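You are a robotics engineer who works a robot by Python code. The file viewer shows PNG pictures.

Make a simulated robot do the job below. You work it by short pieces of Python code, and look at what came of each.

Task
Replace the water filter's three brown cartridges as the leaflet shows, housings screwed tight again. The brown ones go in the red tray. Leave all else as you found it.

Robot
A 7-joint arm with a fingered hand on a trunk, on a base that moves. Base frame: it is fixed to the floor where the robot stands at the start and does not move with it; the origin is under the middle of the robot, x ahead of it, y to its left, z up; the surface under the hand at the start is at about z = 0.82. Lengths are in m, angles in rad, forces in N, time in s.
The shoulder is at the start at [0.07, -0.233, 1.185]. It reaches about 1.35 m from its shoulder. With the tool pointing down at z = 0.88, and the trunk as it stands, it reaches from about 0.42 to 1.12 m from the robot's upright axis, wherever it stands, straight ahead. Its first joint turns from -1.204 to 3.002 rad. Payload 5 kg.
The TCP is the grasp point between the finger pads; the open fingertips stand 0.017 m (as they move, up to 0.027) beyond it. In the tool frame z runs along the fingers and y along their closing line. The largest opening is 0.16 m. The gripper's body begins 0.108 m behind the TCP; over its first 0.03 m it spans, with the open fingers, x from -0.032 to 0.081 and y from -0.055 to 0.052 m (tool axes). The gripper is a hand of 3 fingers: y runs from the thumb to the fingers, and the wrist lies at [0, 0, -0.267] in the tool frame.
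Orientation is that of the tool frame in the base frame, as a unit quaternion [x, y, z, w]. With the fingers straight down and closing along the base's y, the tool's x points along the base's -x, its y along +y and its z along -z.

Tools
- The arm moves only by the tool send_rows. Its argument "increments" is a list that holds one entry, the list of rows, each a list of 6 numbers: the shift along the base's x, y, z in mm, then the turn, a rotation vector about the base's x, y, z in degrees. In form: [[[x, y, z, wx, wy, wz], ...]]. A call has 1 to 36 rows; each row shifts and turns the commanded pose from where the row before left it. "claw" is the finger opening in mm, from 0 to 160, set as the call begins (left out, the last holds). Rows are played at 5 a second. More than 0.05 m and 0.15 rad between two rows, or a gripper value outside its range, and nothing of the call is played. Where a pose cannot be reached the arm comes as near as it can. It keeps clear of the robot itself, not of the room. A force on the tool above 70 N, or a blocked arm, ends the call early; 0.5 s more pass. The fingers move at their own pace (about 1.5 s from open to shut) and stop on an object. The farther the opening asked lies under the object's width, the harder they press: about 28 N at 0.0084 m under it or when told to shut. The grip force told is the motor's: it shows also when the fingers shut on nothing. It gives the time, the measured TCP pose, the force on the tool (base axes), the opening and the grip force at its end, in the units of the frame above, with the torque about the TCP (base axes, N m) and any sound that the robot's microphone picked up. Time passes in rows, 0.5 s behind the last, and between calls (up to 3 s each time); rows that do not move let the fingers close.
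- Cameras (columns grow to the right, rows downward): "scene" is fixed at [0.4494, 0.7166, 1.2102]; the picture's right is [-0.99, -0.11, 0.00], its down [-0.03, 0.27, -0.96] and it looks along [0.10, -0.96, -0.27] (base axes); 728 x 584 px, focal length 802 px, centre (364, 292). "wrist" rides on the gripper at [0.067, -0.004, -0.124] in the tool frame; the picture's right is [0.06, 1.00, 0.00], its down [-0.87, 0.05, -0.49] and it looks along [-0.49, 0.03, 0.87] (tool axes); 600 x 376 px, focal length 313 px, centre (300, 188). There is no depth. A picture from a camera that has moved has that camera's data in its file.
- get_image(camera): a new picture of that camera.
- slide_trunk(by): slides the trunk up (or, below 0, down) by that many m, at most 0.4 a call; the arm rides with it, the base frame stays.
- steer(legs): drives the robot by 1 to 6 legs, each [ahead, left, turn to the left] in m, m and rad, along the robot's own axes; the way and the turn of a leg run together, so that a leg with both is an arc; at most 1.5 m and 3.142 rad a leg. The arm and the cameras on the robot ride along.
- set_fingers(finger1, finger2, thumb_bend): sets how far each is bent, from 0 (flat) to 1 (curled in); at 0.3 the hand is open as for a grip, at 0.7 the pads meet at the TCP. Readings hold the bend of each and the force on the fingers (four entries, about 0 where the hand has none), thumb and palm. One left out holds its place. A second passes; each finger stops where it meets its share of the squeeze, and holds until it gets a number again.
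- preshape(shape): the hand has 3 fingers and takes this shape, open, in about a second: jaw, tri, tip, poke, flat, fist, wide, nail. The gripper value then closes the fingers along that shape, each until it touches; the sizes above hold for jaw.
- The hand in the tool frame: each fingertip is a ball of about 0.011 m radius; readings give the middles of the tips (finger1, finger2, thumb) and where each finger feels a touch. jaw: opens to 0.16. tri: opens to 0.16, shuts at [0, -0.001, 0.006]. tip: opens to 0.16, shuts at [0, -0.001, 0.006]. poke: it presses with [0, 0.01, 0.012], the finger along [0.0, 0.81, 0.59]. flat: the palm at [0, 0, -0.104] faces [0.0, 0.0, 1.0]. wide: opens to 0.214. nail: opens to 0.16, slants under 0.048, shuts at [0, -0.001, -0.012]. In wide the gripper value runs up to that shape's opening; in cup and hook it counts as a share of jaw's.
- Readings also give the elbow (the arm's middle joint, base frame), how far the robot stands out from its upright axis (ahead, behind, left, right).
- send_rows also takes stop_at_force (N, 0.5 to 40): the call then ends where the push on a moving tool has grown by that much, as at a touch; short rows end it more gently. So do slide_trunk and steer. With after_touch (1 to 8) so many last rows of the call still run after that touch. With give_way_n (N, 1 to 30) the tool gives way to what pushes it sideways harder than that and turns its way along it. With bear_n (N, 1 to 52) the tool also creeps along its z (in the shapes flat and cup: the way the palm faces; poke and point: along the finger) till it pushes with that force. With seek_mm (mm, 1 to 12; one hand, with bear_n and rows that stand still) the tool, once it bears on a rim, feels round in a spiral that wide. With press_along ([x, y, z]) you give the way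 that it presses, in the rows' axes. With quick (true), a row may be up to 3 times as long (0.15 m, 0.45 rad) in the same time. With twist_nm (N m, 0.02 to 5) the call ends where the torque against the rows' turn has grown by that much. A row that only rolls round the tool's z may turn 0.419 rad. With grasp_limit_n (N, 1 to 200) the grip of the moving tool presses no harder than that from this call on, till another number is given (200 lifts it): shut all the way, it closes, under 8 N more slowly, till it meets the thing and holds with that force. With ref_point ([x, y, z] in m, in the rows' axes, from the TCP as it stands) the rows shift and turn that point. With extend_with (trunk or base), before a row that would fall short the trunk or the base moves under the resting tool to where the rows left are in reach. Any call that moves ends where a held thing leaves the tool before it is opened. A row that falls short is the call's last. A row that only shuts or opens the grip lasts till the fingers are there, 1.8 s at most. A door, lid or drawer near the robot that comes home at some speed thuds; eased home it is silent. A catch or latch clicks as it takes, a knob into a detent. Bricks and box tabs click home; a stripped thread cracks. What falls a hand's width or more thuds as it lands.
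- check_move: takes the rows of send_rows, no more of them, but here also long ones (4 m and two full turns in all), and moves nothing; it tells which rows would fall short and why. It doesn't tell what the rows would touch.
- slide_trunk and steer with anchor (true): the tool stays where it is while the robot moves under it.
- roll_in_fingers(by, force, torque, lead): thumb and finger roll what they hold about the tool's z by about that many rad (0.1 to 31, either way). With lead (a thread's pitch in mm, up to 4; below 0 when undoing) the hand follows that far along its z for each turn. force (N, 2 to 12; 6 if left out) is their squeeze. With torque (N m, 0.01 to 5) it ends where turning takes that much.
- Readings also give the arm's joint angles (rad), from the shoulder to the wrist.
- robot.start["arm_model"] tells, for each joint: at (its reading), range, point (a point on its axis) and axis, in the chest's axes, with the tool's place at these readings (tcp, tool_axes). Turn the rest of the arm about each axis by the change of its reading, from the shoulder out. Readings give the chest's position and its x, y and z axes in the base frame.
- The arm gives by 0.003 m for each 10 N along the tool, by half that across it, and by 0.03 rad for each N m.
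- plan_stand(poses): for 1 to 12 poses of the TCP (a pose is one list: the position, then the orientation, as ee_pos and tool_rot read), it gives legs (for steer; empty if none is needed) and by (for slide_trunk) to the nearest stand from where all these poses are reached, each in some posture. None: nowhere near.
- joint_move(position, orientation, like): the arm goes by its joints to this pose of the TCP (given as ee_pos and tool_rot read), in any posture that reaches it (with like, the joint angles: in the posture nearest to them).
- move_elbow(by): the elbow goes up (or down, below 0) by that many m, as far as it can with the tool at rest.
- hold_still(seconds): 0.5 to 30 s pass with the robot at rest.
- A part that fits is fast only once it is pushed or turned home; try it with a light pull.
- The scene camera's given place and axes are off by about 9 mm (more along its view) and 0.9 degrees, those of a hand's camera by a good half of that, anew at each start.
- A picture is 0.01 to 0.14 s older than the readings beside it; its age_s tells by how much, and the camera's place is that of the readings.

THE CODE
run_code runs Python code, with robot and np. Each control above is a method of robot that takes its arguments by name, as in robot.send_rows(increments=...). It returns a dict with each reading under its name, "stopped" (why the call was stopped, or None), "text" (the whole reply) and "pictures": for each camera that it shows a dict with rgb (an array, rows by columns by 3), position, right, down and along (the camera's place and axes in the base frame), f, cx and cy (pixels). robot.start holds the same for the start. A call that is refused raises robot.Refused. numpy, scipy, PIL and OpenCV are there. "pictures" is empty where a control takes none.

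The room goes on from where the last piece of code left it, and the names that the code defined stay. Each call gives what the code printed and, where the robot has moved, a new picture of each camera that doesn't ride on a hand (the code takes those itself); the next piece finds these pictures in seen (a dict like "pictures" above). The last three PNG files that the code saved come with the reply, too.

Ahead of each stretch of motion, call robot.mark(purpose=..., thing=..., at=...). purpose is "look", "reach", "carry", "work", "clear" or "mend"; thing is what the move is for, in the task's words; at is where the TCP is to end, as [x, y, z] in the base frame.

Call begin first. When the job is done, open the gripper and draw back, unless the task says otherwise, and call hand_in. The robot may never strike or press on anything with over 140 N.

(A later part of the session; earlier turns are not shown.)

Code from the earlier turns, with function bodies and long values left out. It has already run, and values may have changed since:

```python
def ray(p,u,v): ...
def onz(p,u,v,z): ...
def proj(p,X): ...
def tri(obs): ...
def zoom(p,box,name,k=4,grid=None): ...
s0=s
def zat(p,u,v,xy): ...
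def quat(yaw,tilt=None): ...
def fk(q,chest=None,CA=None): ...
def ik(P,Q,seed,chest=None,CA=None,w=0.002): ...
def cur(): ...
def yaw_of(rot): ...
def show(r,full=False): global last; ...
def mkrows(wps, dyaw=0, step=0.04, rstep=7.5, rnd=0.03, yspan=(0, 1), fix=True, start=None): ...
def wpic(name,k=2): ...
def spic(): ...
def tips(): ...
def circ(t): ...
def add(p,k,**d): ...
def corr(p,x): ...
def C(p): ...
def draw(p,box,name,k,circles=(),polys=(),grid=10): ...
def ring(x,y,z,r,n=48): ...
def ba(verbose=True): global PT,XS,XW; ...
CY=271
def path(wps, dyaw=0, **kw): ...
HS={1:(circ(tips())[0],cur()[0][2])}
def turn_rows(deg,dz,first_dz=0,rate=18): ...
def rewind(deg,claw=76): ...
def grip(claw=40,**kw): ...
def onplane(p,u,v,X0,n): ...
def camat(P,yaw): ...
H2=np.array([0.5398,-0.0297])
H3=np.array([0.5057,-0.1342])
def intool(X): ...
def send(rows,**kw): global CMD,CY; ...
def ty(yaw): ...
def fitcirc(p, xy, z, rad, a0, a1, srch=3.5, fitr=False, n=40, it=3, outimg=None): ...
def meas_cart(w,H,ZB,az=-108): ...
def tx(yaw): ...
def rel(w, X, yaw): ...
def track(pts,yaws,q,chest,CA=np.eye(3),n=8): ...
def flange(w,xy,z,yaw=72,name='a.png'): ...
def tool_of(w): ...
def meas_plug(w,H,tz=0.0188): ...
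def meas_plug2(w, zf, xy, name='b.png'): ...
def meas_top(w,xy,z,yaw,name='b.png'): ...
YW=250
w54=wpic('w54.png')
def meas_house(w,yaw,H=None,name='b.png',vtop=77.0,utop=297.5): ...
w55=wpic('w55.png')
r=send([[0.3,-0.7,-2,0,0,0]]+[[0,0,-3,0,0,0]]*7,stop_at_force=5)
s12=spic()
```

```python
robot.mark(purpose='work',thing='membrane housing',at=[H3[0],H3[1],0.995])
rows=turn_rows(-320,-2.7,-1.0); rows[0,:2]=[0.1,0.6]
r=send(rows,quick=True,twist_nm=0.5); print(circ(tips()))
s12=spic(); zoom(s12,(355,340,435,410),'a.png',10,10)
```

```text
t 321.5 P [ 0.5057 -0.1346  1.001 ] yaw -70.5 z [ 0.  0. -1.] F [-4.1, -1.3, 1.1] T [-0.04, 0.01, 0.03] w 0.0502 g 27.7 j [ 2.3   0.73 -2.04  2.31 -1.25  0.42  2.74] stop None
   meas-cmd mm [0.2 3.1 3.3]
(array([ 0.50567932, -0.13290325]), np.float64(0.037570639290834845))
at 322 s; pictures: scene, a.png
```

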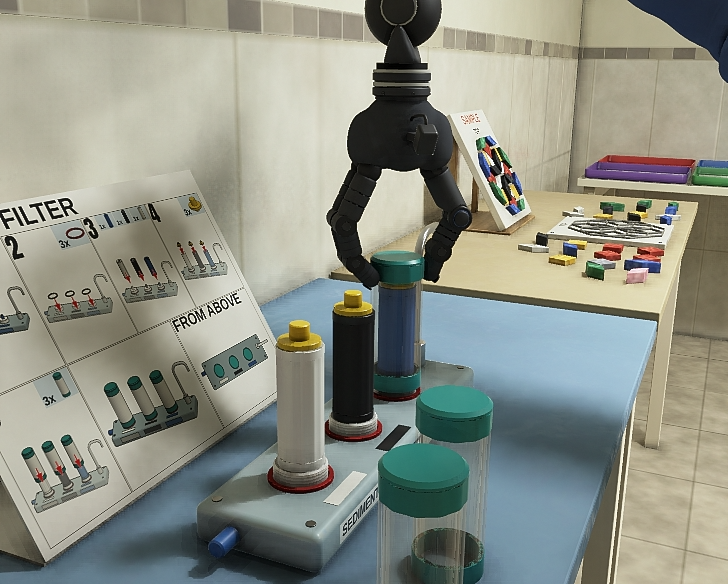

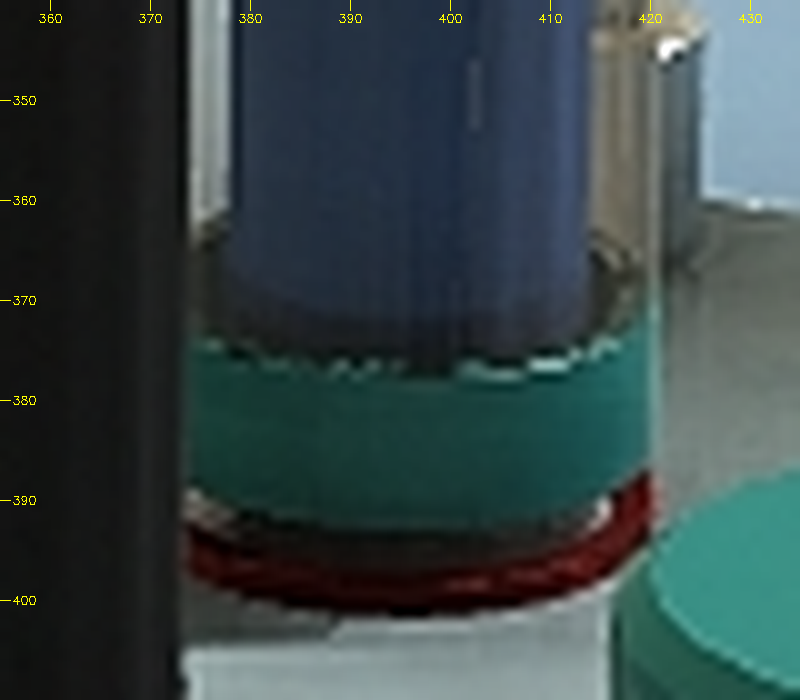

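```python
rewind(320,74); grip()
r=send(turn_rows(-320,-2.7),quick=True,twist_nm=0.4); print(circ(tips()))
assert not r['stopped']
rewind(320,74); grip()
r=send(turn_rows(-320,-2.7),quick=True,twist_nm=0.4); print(circ(tips()))
s12=spic(); zoom(s12,(355,340,435,410),'a.png',10,10); zoom(s0,(355,340,435,410),'b.png',10,10)
```

```text
t 326.5 P [ 0.5058 -0.1343  1.0005] yaw -109.9 z [ 0.004  0.005 -1.   ] F [-0.1, 0.7, -0.2] T [0.01, 0.01, -0.02] w 0.0734 g 0.1 j [ 2.42  0.68 -2.21  2.31 -1.11  0.43 -2.84] stop None
   meas-cmd mm [0.3 3.4 2.8]
t 327.6 P [ 0.5048 -0.1346  0.9997] yaw -110.4 z [ 0.003  0.002 -1.   ] F [-4.0, 1.6, 0.3] T [0.04, -0.02, -0.06] w 0.0516 g 28.1 j [ 2.42  0.68 -2.21  2.31 -1.1   0.43 -2.83] stop None
   meas-cmd mm [-0.7  3.1  2. ]
   tips [[0.0143, 0.0336, 0.0053], [-0.015, 0.0348, 0.0053], [0.0004, -0.0375, 0.0033]] (array([ 0.50404474, -0.13617627]), np.float64(0.03739475366286886))
t 331.8 P [ 0.505  -0.1363  0.9975] yaw -70.6 z [-0.004  0.005 -1.   ] F [-3.1, -0.3, 0.6] T [0.03, -0.04, 0.06] w 0.0511 g 28.0 j [ 2.3   0.74 -2.04  2.31 -1.25  0.41  2.74] stop None
   meas-cmd mm [-0.5  1.4  2.5]
(array([ 0.50540544, -0.13798608]), np.float64(0.03739060410021943))
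t 336.3 P [ 0.5064 -0.1348  0.9991] yaw -109.8 z [ 0.002  0.004 -1.   ] F [0.1, -0.1, -0.2] T [-0.01, 0.05, 0.01] w 0.0742 g 0.2 j [ 2.42  0.68 -2.21  2.31 -1.1   0.43 -2.84] stop None
   meas-cmd mm [0.9 2.9 4.1]
t 337.5 P [ 0.506  -0.1362  0.9971] yaw -110.0 z [ 0.     0.003 -1.   ] F [-2.3, 1.6, 0.1] T [0.02, 0.02, 0.01] w 0.0498 g 27.4 j [ 2.42  0.68 -2.21  2.31 -1.1   0.43 -2.84] stop None
   meas-cmd mm [0.5 1.5 2.1]
   tips [[0.0148, 0.0338, 0.0056], [-0.0156, 0.0332, 0.0055], [-0.0007, -0.0351, 0.0041]] (array([ 0.50691438, -0.13625765]), np.float64(0.03599325008765928))
t 341.8 P [ 0.5044 -0.1364  0.9955] yaw -70.5 z [-0.002  0.001 -1.   ] F [-3.2, -1.8, -0.2] T [0.02, -0.03, 0.07] w 0.0492 g 28.1 j [ 2.29  0.73 -2.04  2.31 -1.25  0.41  2.74] stop None
   meas-cmd mm [-1.1  1.3  3.2]
(array([ 0.50522551, -0.13600384]), np.float64(0.03602376337154938))
at 342 s; pictures: scene, a.png, b.png
```

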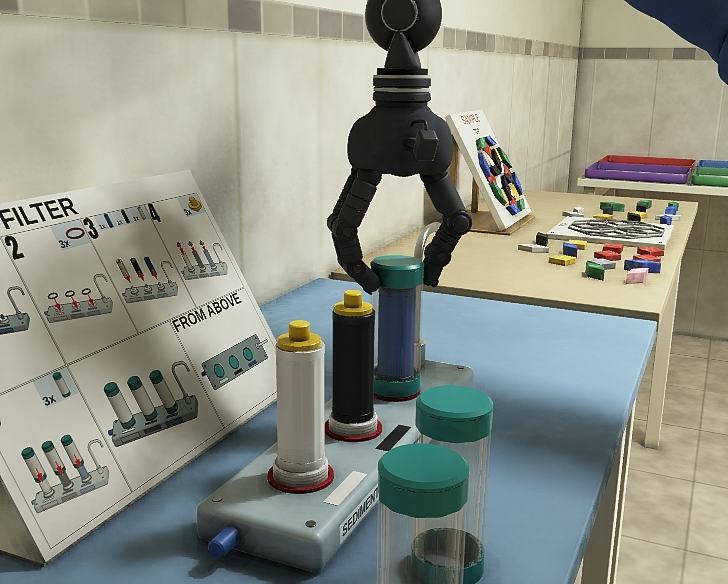

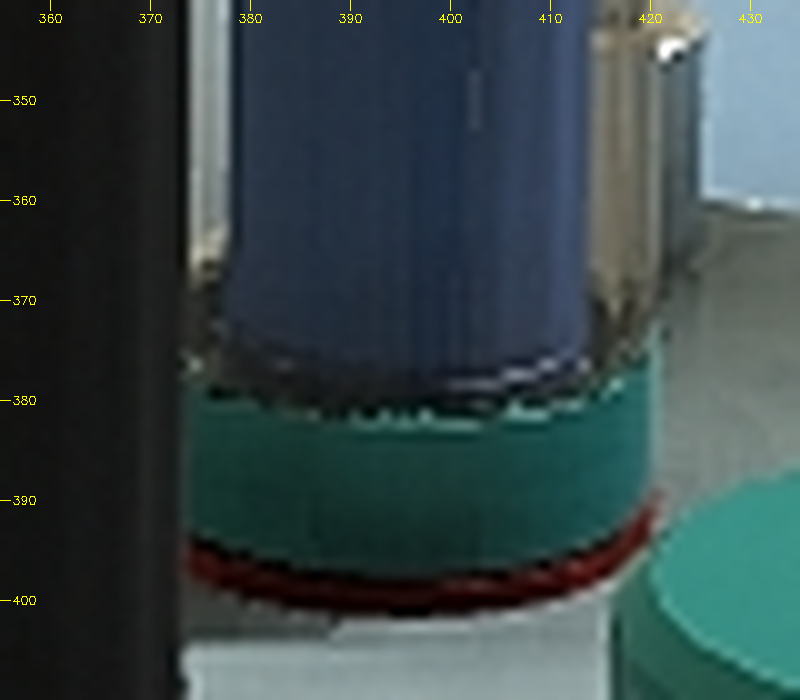

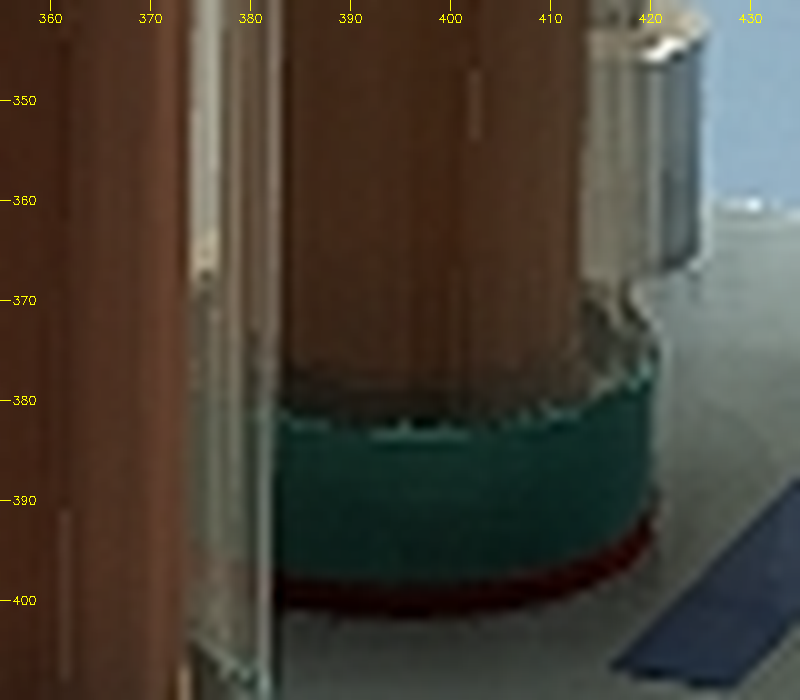

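```python
rewind(320,74); grip()
y0=CY
r=send([[0,0,-0.06,0,0,-8]]*10+[[0,0,-0.04,0,0,-5]]*22,twist_nm=0.35); print(r['text'],CY-y0)
s12=spic(); zoom(s12,(355,340,435,410),'a.png',10,10)
w56=wpic('w56.png')
```

```text
t 346.3 P [ 0.5054 -0.1345  0.9967] yaw -110.0 z [ 0.002  0.001 -1.   ] F [0.3, 0.2, -0.2] T [0.03, 0.02, 0.02] w 0.0739 g 0.0 j [ 2.42  0.68 -2.21  2.31 -1.1   0.43 -2.84] stop None
   meas-cmd mm [-0.1  3.2  4.4]
t 347.5 P [ 0.5052 -0.1351  0.996 ] yaw -110.1 z [ 0.002  0.004 -1.   ] F [-2.8, 0.3, 0.3] T [0.02, -0.06, 0.04] w 0.0503 g 28.4 j [ 2.42  0.68 -2.21  2.32 -1.1   0.42 -2.83] stop None
   meas-cmd mm [-0.3  2.6  3.7]
   tips [[0.0148, 0.0351, 0.0057], [-0.0141, 0.0326, 0.006], [0.0005, -0.0365, 0.0036]] (array([ 0.50649853, -0.13207315]), np.float64(0.03678098778938133))
t 352.8 P [ 0.507  -0.1336  0.9952] yaw 107.5 z [-0.009  0.002 -1.   ] F [0.2, 2.1, 0.7] T [0.02, 0.01, -0.05] w 0.0501 g 28.3 j [ 2.35  0.7  -2.12  2.3  -1.18  0.42 -0.36] stop stopped in row 24: the torque grew by the amount asked; the commanded pose is now the measured one
time_s: 352.8
ee_pos: [0.507, -0.1336, 0.9952]
tool_rot: [0.806, -0.591, -0.004, 0.002]
wrist_force: [0.2, 2.1, 0.7]
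wrist_torque: [0.02, 0.01, -0.05]
grip_width: 0.0501
gripper_force: 28.3
shape: jaw
bend: [0.58, 0.59, 0.57]
finger forces: [14.3, 12.2, 0.1, 0.0, 26.6, 0.1]
fingertips: [[0.0148, 0.0351, 0.0057], [-0.0141, 0.0326, 0.006], [0.0005, -0.0365, 0.0036]]
touch: [[0.0135, 0.0277, 0.0067], [-0.0123, 0.0262, 0.0057], [0.0006, -0.0281, 0.0043]]
joint angles: [2.347, 0.703, -2.121, 2.304, -1.183, 0.422, -0.36]
elbow: [0.3447, -0.5142, 1.4811]
joints allow a turn about the tool's z of: [3.316, -2.618]
trunk travel left (down, up): [-0.572, 0.368]
robot x, y, heading: [-0.055, 0.0586, -0.006]
stands out: [0.651, 0.28, 0.28, 0.673]
chest position: [-0.0535, 0.0552, 1.1814]
chest axes: [[1.0, -0.0029, -0.0036], [0.0029, 1.0, 0.0038], [0.0035, -0.0038, 1.0]]
stopped in row 24: the torque grew by the amount asked; the commanded pose is now the measured one -142.6817042606516
at 353 s; pictures: scene, a.png, w56.png
```

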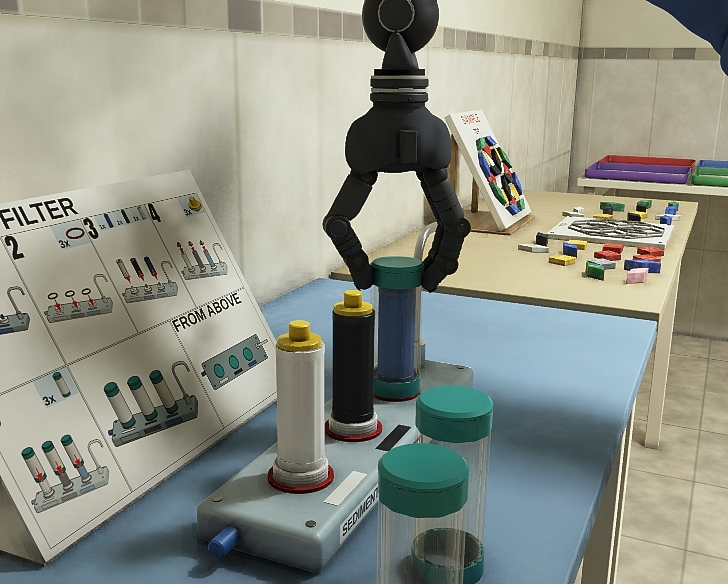

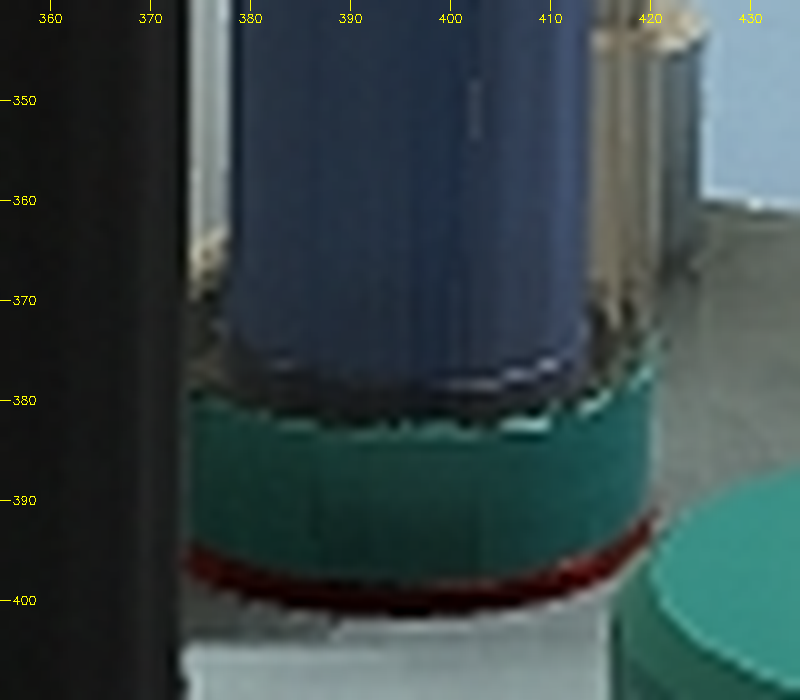

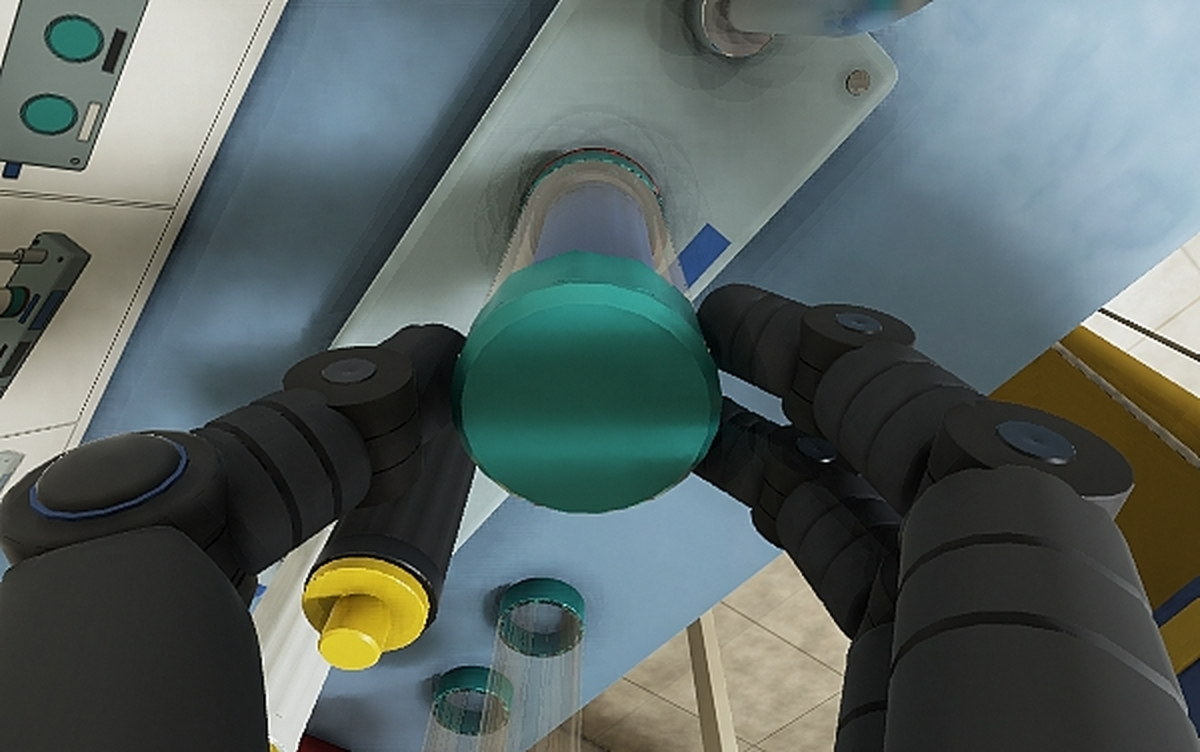

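```python
CMD=cur()[0]-np.array([0,0.0022,0.003])
r=send([[0,0,0,0,0,-1.5]]*2+[[0]*6],twist_nm=0.8); print(r['wrist_torque'],yaw_of(cur()[1]))
if not r['stopped'] and abs(r['wrist_torque'][2])<0.5:
    r=send([[0,0,0,0,0,-1.5]]*2+[[0]*6],twist_nm=0.5); print(r['wrist_torque'],yaw_of(cur()[1]))
w57=wpic('w57.png')
zoom(w56,(230,115,360,165),'a.png',8,10); zoom(w57,(230,115,360,165),'b.png',8,10)
```

```text
t 353.5 P [ 0.5071 -0.1335  0.9951] yaw 105.1 z [-0.01   0.007 -1.   ] F [-0.7, 1.6, 0.9] T [0.0, 0.01, 0.66] w 0.0501 g 28.3 j [ 2.35  0.71 -2.12  2.3  -1.18  0.42 -0.32] stop None
   meas-cmd mm [0.1 2.3 2.9]
[0.0, 0.01, 0.66] 105.11233619754171
at 353 s; pictures: scene, w57.png, a.png, b.png
```

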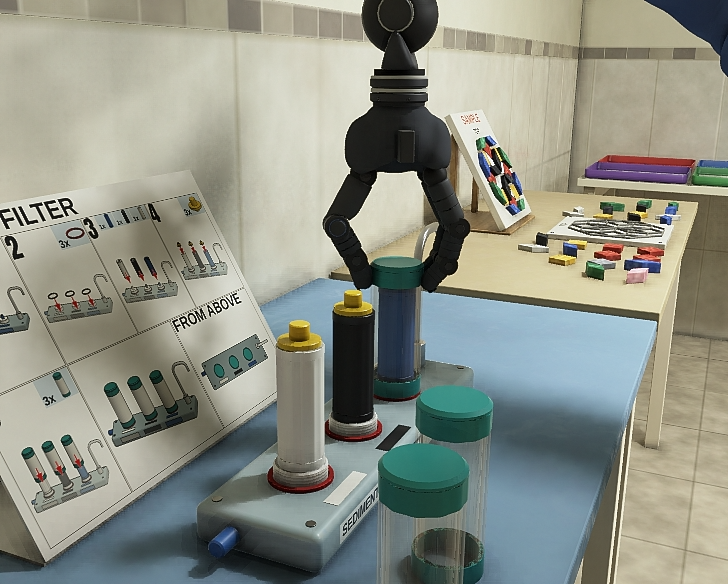

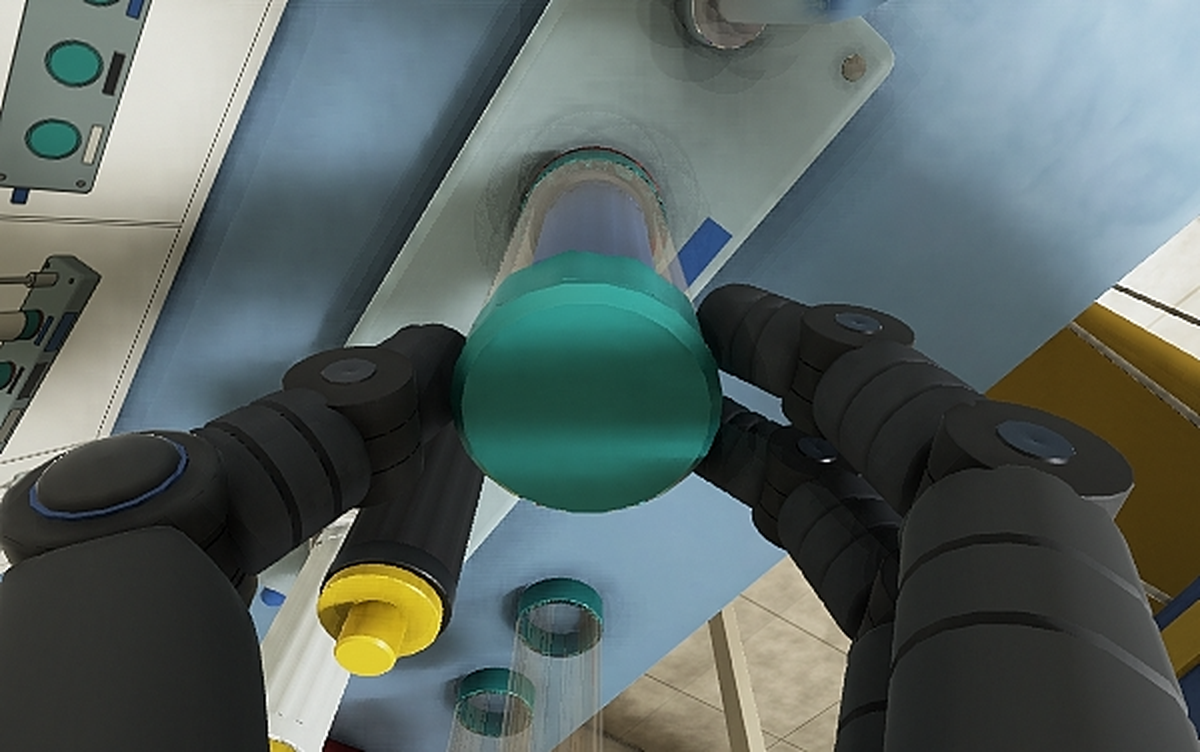

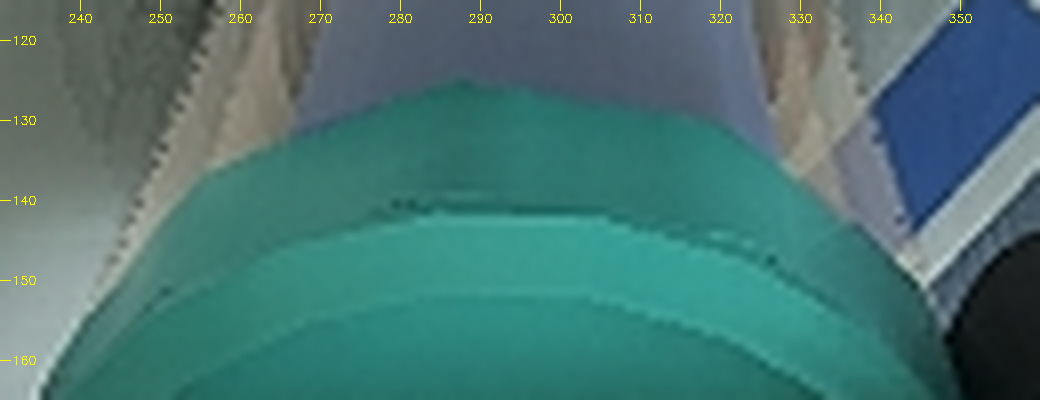

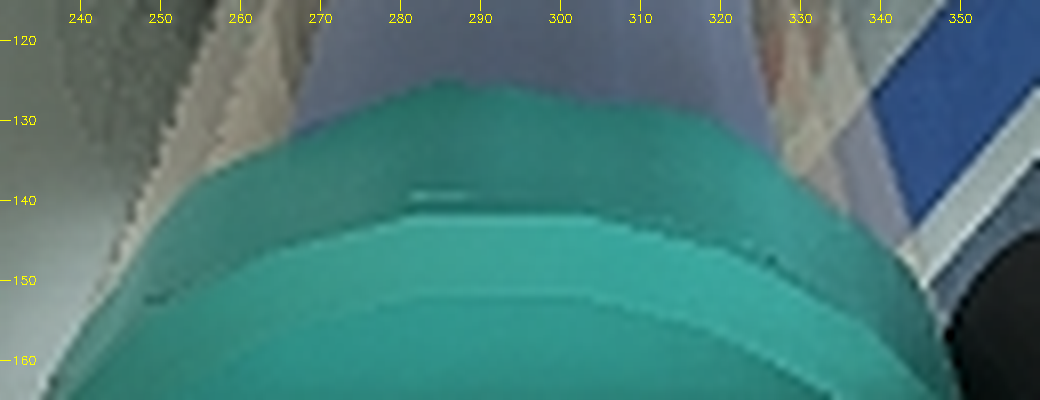

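```python
r=send([[0,0,0,0,0,-1.0],[0]*6],twist_nm=0.6); print(r['text'])
robot.mark(purpose='clear',thing='membrane housing',at=[0.506,-0.134,1.04])
Pz=cur()[1].as_matrix()[:,2]
r=send([[0]*6,[0,0,14,0,0,0],[0,0,32,0,0,0]],claw=76)
zt=cur()[1].as_matrix()[:,2]; print(zt)
g=HS[2][0]-0.0019*ty(162)
robot.mark(purpose='reach',thing='carbon housing',at=[g[0],g[1],0.956])
rows=path([[0.495,-0.09,1.055],[g[0],g[1],1.045],[g[0],g[1],1.0]],dyaw=162-CY,step=0.04,rstep=8.3,rnd=0.03)
# level the tool again (a torque stop took over the measured lean)
rows[:,3]+=np.degrees(-zt[1])/len(rows)*0.8; rows[:,4]+=np.degrees(zt[0])/len(rows)*0.8
r=send(rows)
w58=wpic('w58.png')
f,rr=meas_top(w58,HS[2][0],0.9695,162)
```

```text
t 353.9 P [ 0.5071 -0.1335  0.9951] yaw 104.5 z [-0.009  0.005 -1.   ] F [1.1, -0.1, 1.7] T [0.02, -0.05, 0.74] w 0.0501 g 27.8 j [ 2.34  0.71 -2.12  2.3  -1.18  0.42 -0.31] stop None
   meas-cmd mm [0.1 2.3 2.9]
time_s: 353.9
ee_pos: [0.5071, -0.1335, 0.9951]
tool_rot: [0.791, -0.612, -0.005, 0.001]
wrist_force: [1.1, -0.1, 1.7]
wrist_torque: [0.02, -0.05, 0.74]
grip_width: 0.0501
gripper_force: 27.8
shape: jaw
bend: [0.58, 0.59, 0.57]
finger forces: [14.7, 11.4, 0.0, 0.0, 29.3, 0.0]
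fingertips: [[0.0148, 0.0351, 0.0057], [-0.0148, 0.0337, 0.0059], [0.0005, -0.0365, 0.0036]]
touch: [[0.0143, 0.027, 0.006], [-0.0132, 0.0262, 0.006], [0.0022, -0.0279, 0.0033]]
joint angles: [2.344, 0.709, -2.117, 2.304, -1.185, 0.424, -0.309]
elbow: [0.3446, -0.5128, 1.481]
joints allow a turn about the tool's z of: [3.316, -2.618]
trunk travel left (down, up): [-0.572, 0.368]
robot x, y, heading: [-0.055, 0.0586, -0.006]
stands out: [0.651, 0.28, 0.28, 0.675]
chest position: [-0.0534, 0.0552, 1.1813]
chest axes: [[1.0, -0.0027, -0.0036], [0.0027, 1.0, 0.0039], [0.0036, -0.0039, 1.0]]
t 355.8 P [ 0.5064 -0.134   1.0411] yaw 103.2 z [-0.011  0.009 -1.   ] F [0.2, 0.1, -0.2] T [0.0, 0.03, -0.04] w 0.0754 g 0.2 j [ 2.41  0.71 -2.09  2.28 -1.22  0.51 -0.31] stop None
   meas-cmd mm [-0.6  1.8  2.9]
[-0.0109722   0.00869099 -0.99990203]
t 358.4 P [0.4416 0.1424 1.0008] yaw 161.7 z [ 0.006 -0.003 -1.   ] F [-0.1, 0.4, 1.2] T [-0.01, 0.02, -0.06] w 0.0754 g 0.1 j [ 2.3   0.2  -1.9   2.23 -1.    0.46 -0.78] stop None
   meas-cmd mm [-0.8  0.2  3.2]
(array([0.4416, 0.141 ]), np.float64(0.0291), 0.00011) [ 1.8  2.  35. ]
at 358 s; pictures: scene, w58.png, b.png
```

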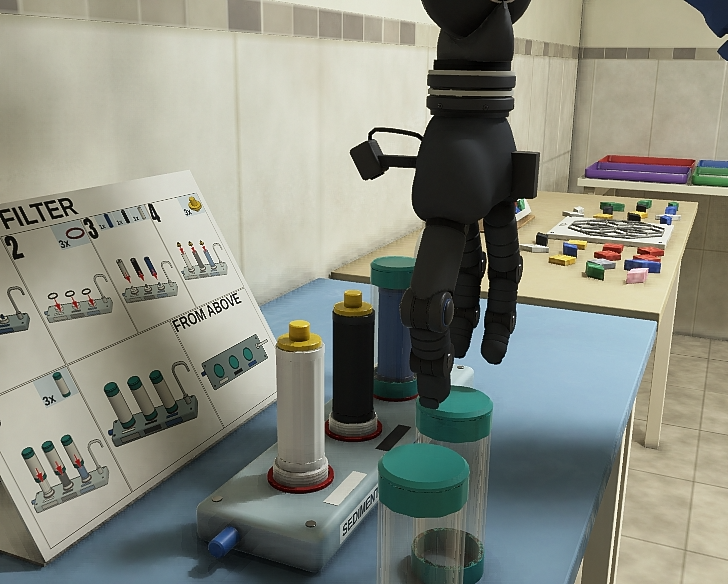

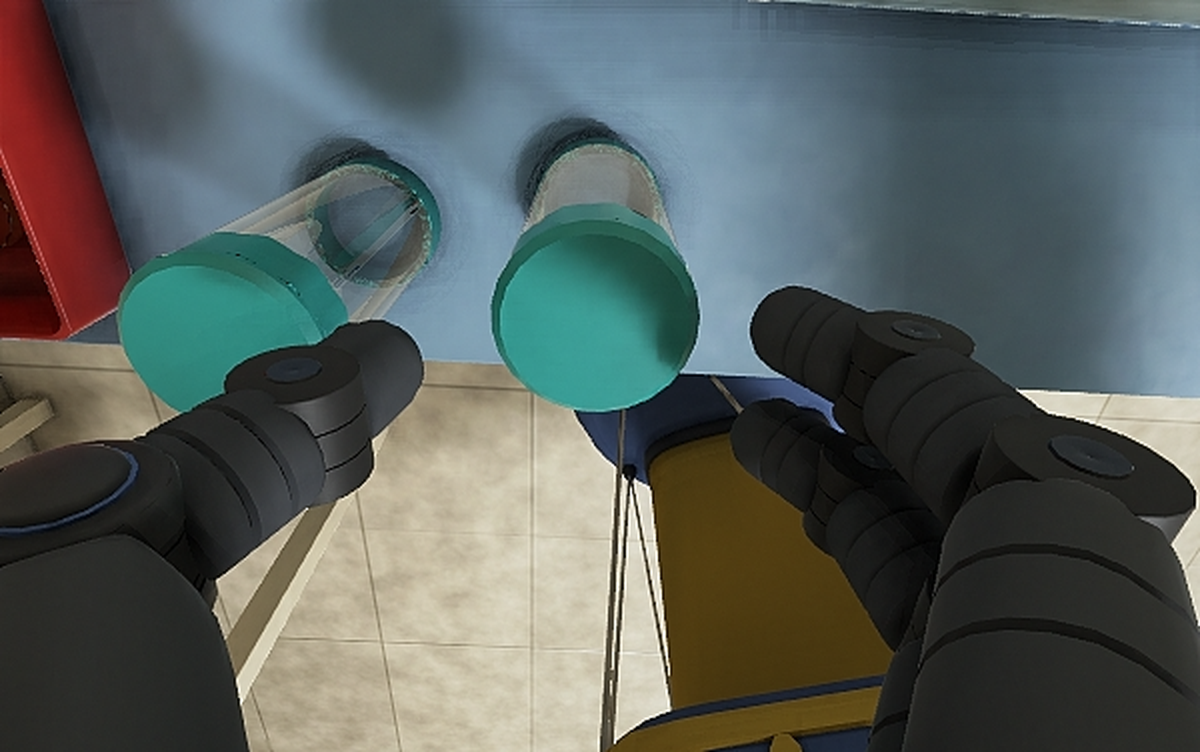

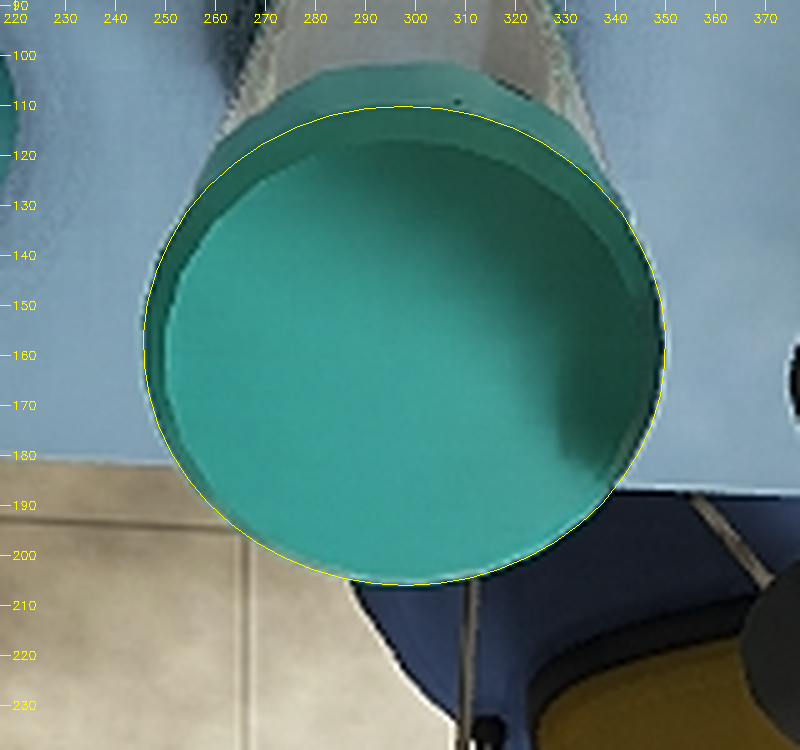

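```python
d=1.9*tx(162)+0.2*ty(162)
r=send([[d[0],d[1],-27,0,0.15,0],[0,0,-17.5,0,0,0]])
grip()
YW=250
g=H2-0.0012*ty(YW)-0.0006*tx(YW)
robot.mark(purpose='carry',thing='carbon housing',at=[g[0],g[1],1.005])
BIAS=np.array([-0.0005,0.0015,0.003])
P=CMD+BIAS
rows=path([[P[0],P[1],1.12],[0.49,0.05,1.175],[g[0],g[1],1.175],[g[0],g[1],1.148]],dyaw=YW-CY,step=0.035,rnd=0.04,yspan=(0.08,0.92))
print(robot.check_move(increments=[rows.tolist()])['text'].split('\n')[0])
r=send(rows)
w59=wpic('w59.png')
s12=spic(); zoom(s12,(315,240,395,320),'a.png',10,10)
tp,ft,rg=meas_house(w59,YW,H2)
```

```text
t 359.2 P [0.4426 0.1436 0.9565] yaw 161.7 z [ 0.006 -0.001 -1.   ] F [0.1, -1.0, -0.5] T [0.01, 0.03, 0.01] w 0.0754 g 0.0 j [ 2.24  0.18 -1.94  2.24 -0.99  0.37 -0.78] stop None
   meas-cmd mm [-1.5  2.2  3.4]
t 360.5 P [0.4428 0.1435 0.9561] yaw 161.7 z [ 0.006 -0.001 -1.   ] F [0.0, 0.0, -0.6] T [-0.01, 0.0, -0.04] w 0.0507 g 27.8 j [ 2.24  0.18 -1.94  2.24 -0.99  0.37 -0.78] stop None
   meas-cmd mm [-1.3  2.1  3. ]
   tips [[0.0151, 0.0341, 0.0055], [-0.0155, 0.036, 0.0062], [-0.0001, -0.0349, 0.0042]] (array([0.44013216, 0.14254265]), np.float64(0.036714135703101926))
every row is in reach
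t 364.1 P [ 0.5378 -0.0297  1.1485] yaw -110.2 z [ 0.002  0.001 -1.   ] F [0.0, 0.3, -0.9] T [0.0, 0.01, -0.01] w 0.0508 g 28.7 j [ 2.61  0.45 -2.17  2.1  -1.03  0.74 -2.79] stop None
   meas-cmd mm [-1.2  1.7  3.5]
top (array([ 0.5382, -0.0316]), 0.0293, 0.00019) [-0.6  1.7 -9.3] foot (array([ 0.5385, -0.0316]), 0.029, 0.00016) [ -0.6   1.8 135.2] lean [-0.3  0. ]
ring (array([ 0.5393, -0.031 ]), 0.0295, 0.00022) off [-0.8 -0.6]
at 364 s; pictures: scene, w59.png, a.png, b.png
```

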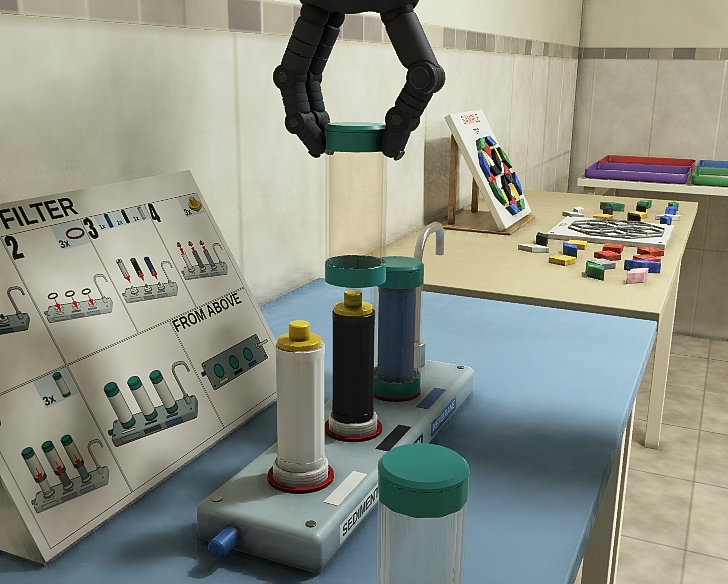

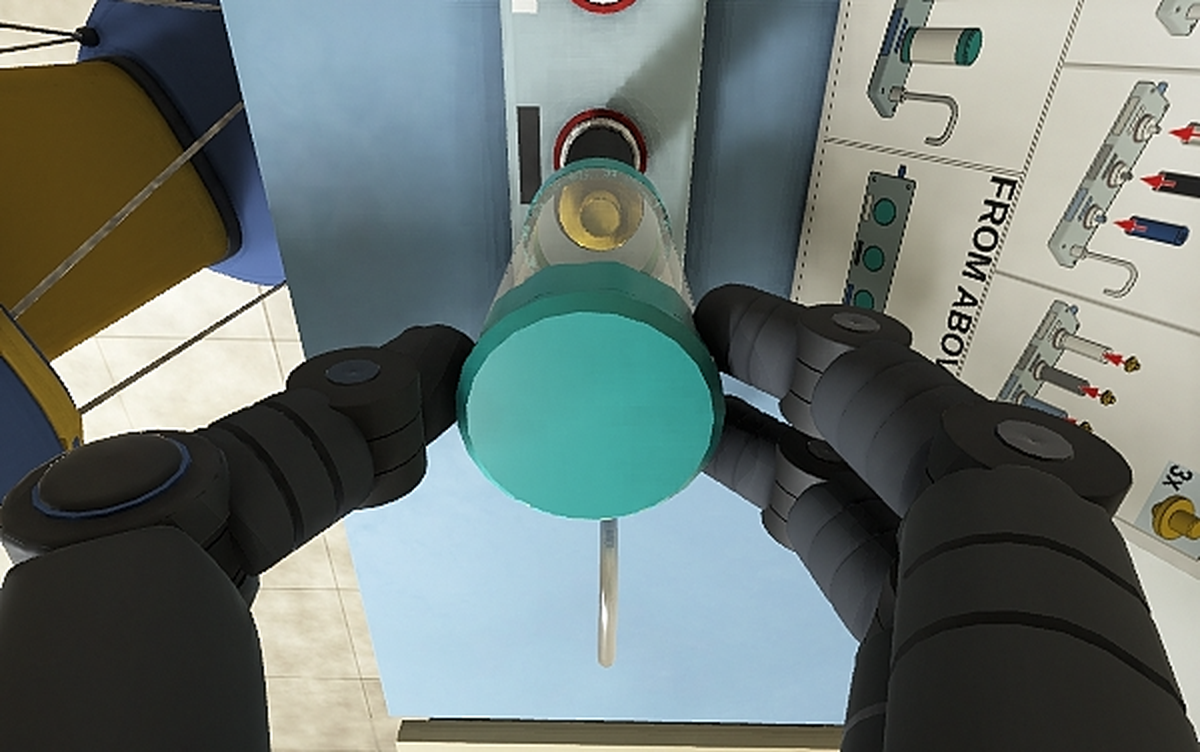

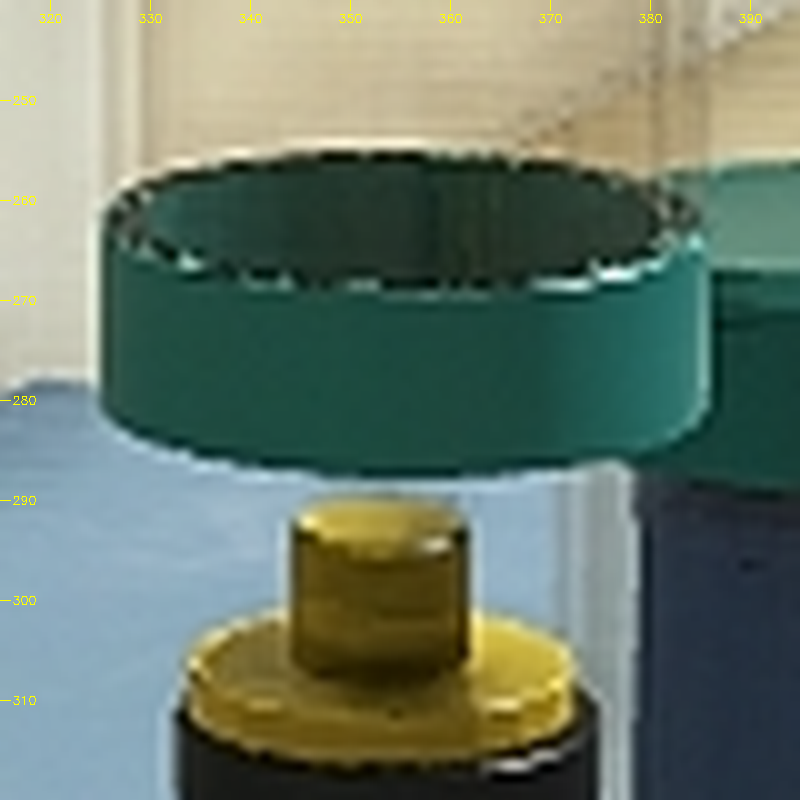

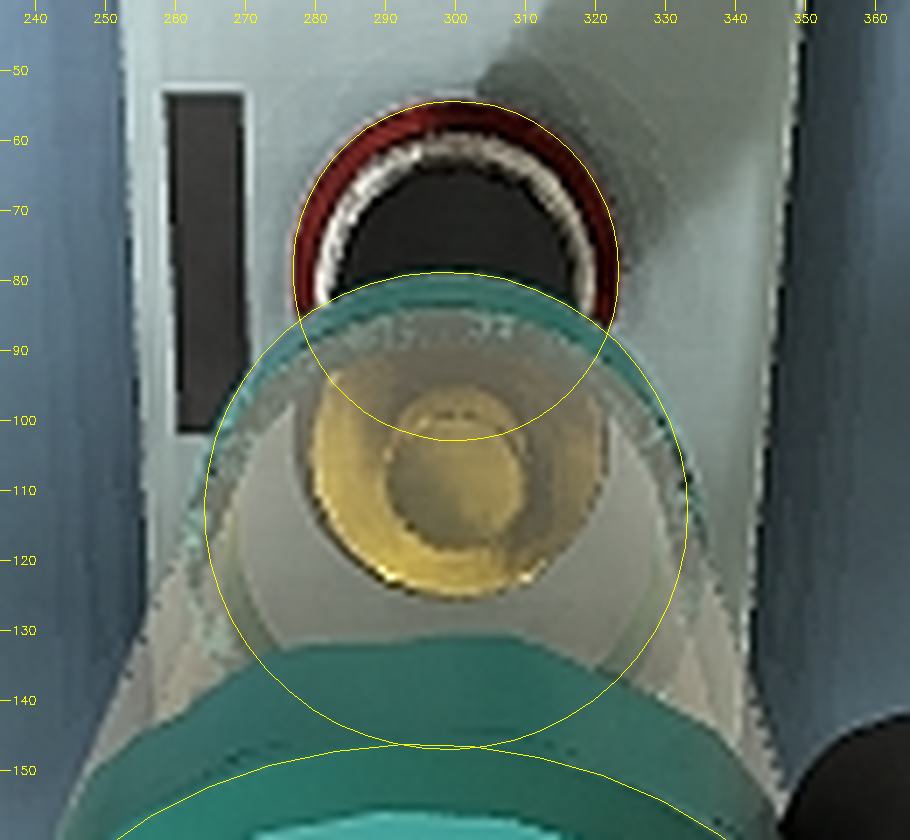

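```python
r=send([[1.2,0.7,-10,0,0,0],[0,0,-18,0,0,0],[0,0,-22,0,0,0]]+[[0,0,-24,0,0,0]]*3+[[0,0,-11,0,0,0]])
w60=wpic('w60.png')
s12=spic(); zoom(s12,(315,375,395,445),'a.png',10,10)
tp,ft,rg=meas_house(w60,YW,H2,vtop=79,utop=299)
```

```text
t 365.9 P [ 0.5373 -0.0282  1.0144] yaw -110.2 z [ 0.002  0.001 -1.   ] F [-0.8, 0.2, -1.1] T [0.03, 0.0, 0.01] w 0.0508 g 28.3 j [ 2.44  0.44 -2.22  2.2  -0.95  0.5  -2.7 ] stop None
   meas-cmd mm [-2.9  2.5  2.4]
top (array([ 0.5394, -0.03  ]), 0.0293, 0.00018) [-0.8  1.7 -9.3] foot (array([ 0.54  , -0.0298]), 0.029, 0.00014) [ -0.6   1.8 135.2] lean [-0.6 -0.2]
ring (array([ 0.5397, -0.03  ]), 0.0295, 0.00017) off [0.3 0.2]
at 366 s; pictures: scene, w60.png, a.png, b.png
```

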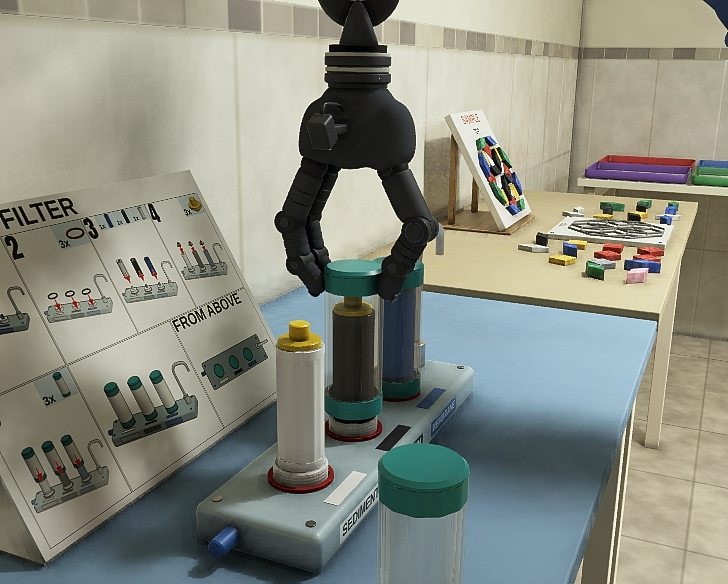

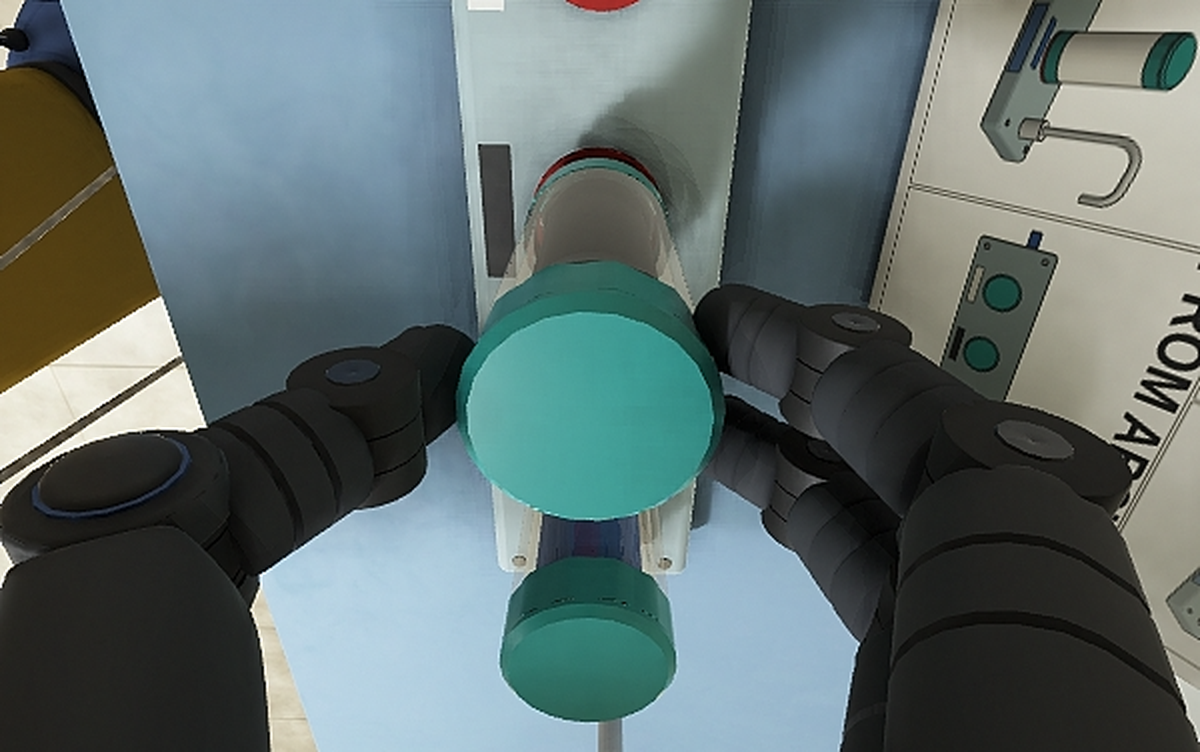

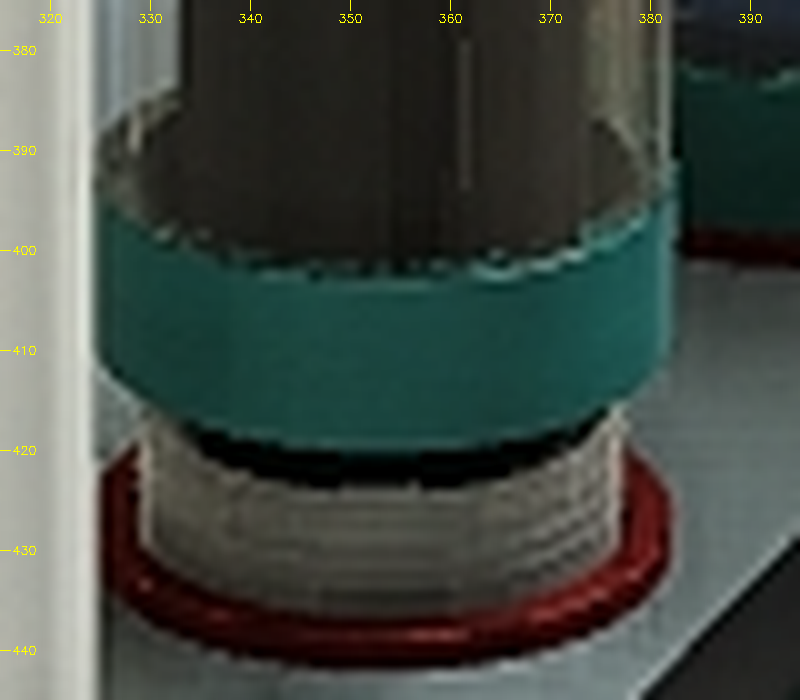

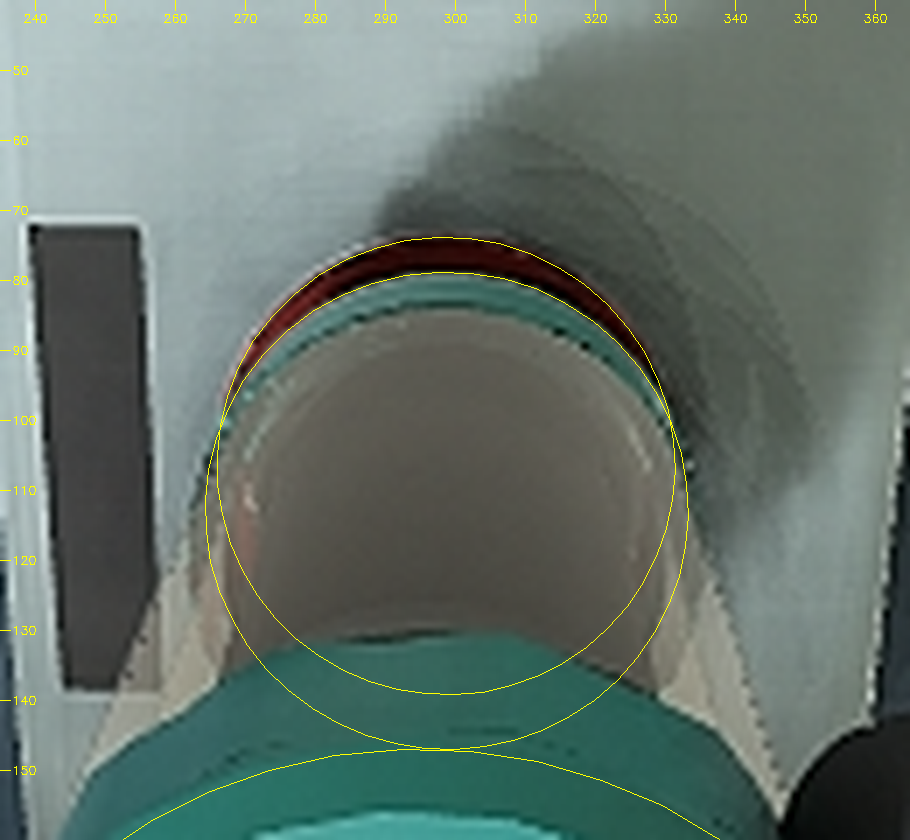

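```python
r=send([[0,0,-3,0,0,0]]*7,stop_at_force=5)
s12=spic(); zoom(s12,(315,375,395,445),'a.png',10,10)
assert r['stopped'] and cur()[0][2]<1.0065
robot.mark(purpose='work',thing='carbon housing',at=[H2[0],H2[1],0.995])
d=1.2*ty(YW)-0.5*tx(YW)
rows=turn_rows(-315,-2.7,-1.0); rows[:6,:2]=d/6
r=send(rows,quick=True,twist_nm=0.5); print(circ(tips()))
s12=spic(); zoom(s12,(315,375,395,445),'b.png',10,10)
```

```text
t 367.6 P [ 0.5395 -0.0289  1.0039] yaw -110.2 z [ 0.002  0.001 -1.   ] F [-0.4, 0.2, 1.9] T [0.03, 0.03, 0.01] w 0.0505 g 28.0 j [ 2.42  0.44 -2.22  2.2  -0.95  0.48 -2.7 ] stop stopped in row 6: the force on the tool changed by as much as was asked; the commanded pose now lies on the row's line, as far along as the tool got
t 371.9 P [ 0.5374 -0.029   1.0018] yaw -65.3 z [ 0.003  0.001 -1.   ] F [-2.8, 0.1, 0.8] T [-0.07, 0.14, 0.06] w 0.0498 g 28.4 j [ 2.2   0.54 -1.92  2.18 -1.25  0.42  2.76] stop None
   meas-cmd mm [-3.7  2.5  4.6]
(array([ 0.5383017, -0.0301067]), np.float64(0.036758071330101345))
at 372 s; pictures: scene, a.png, b.png
```

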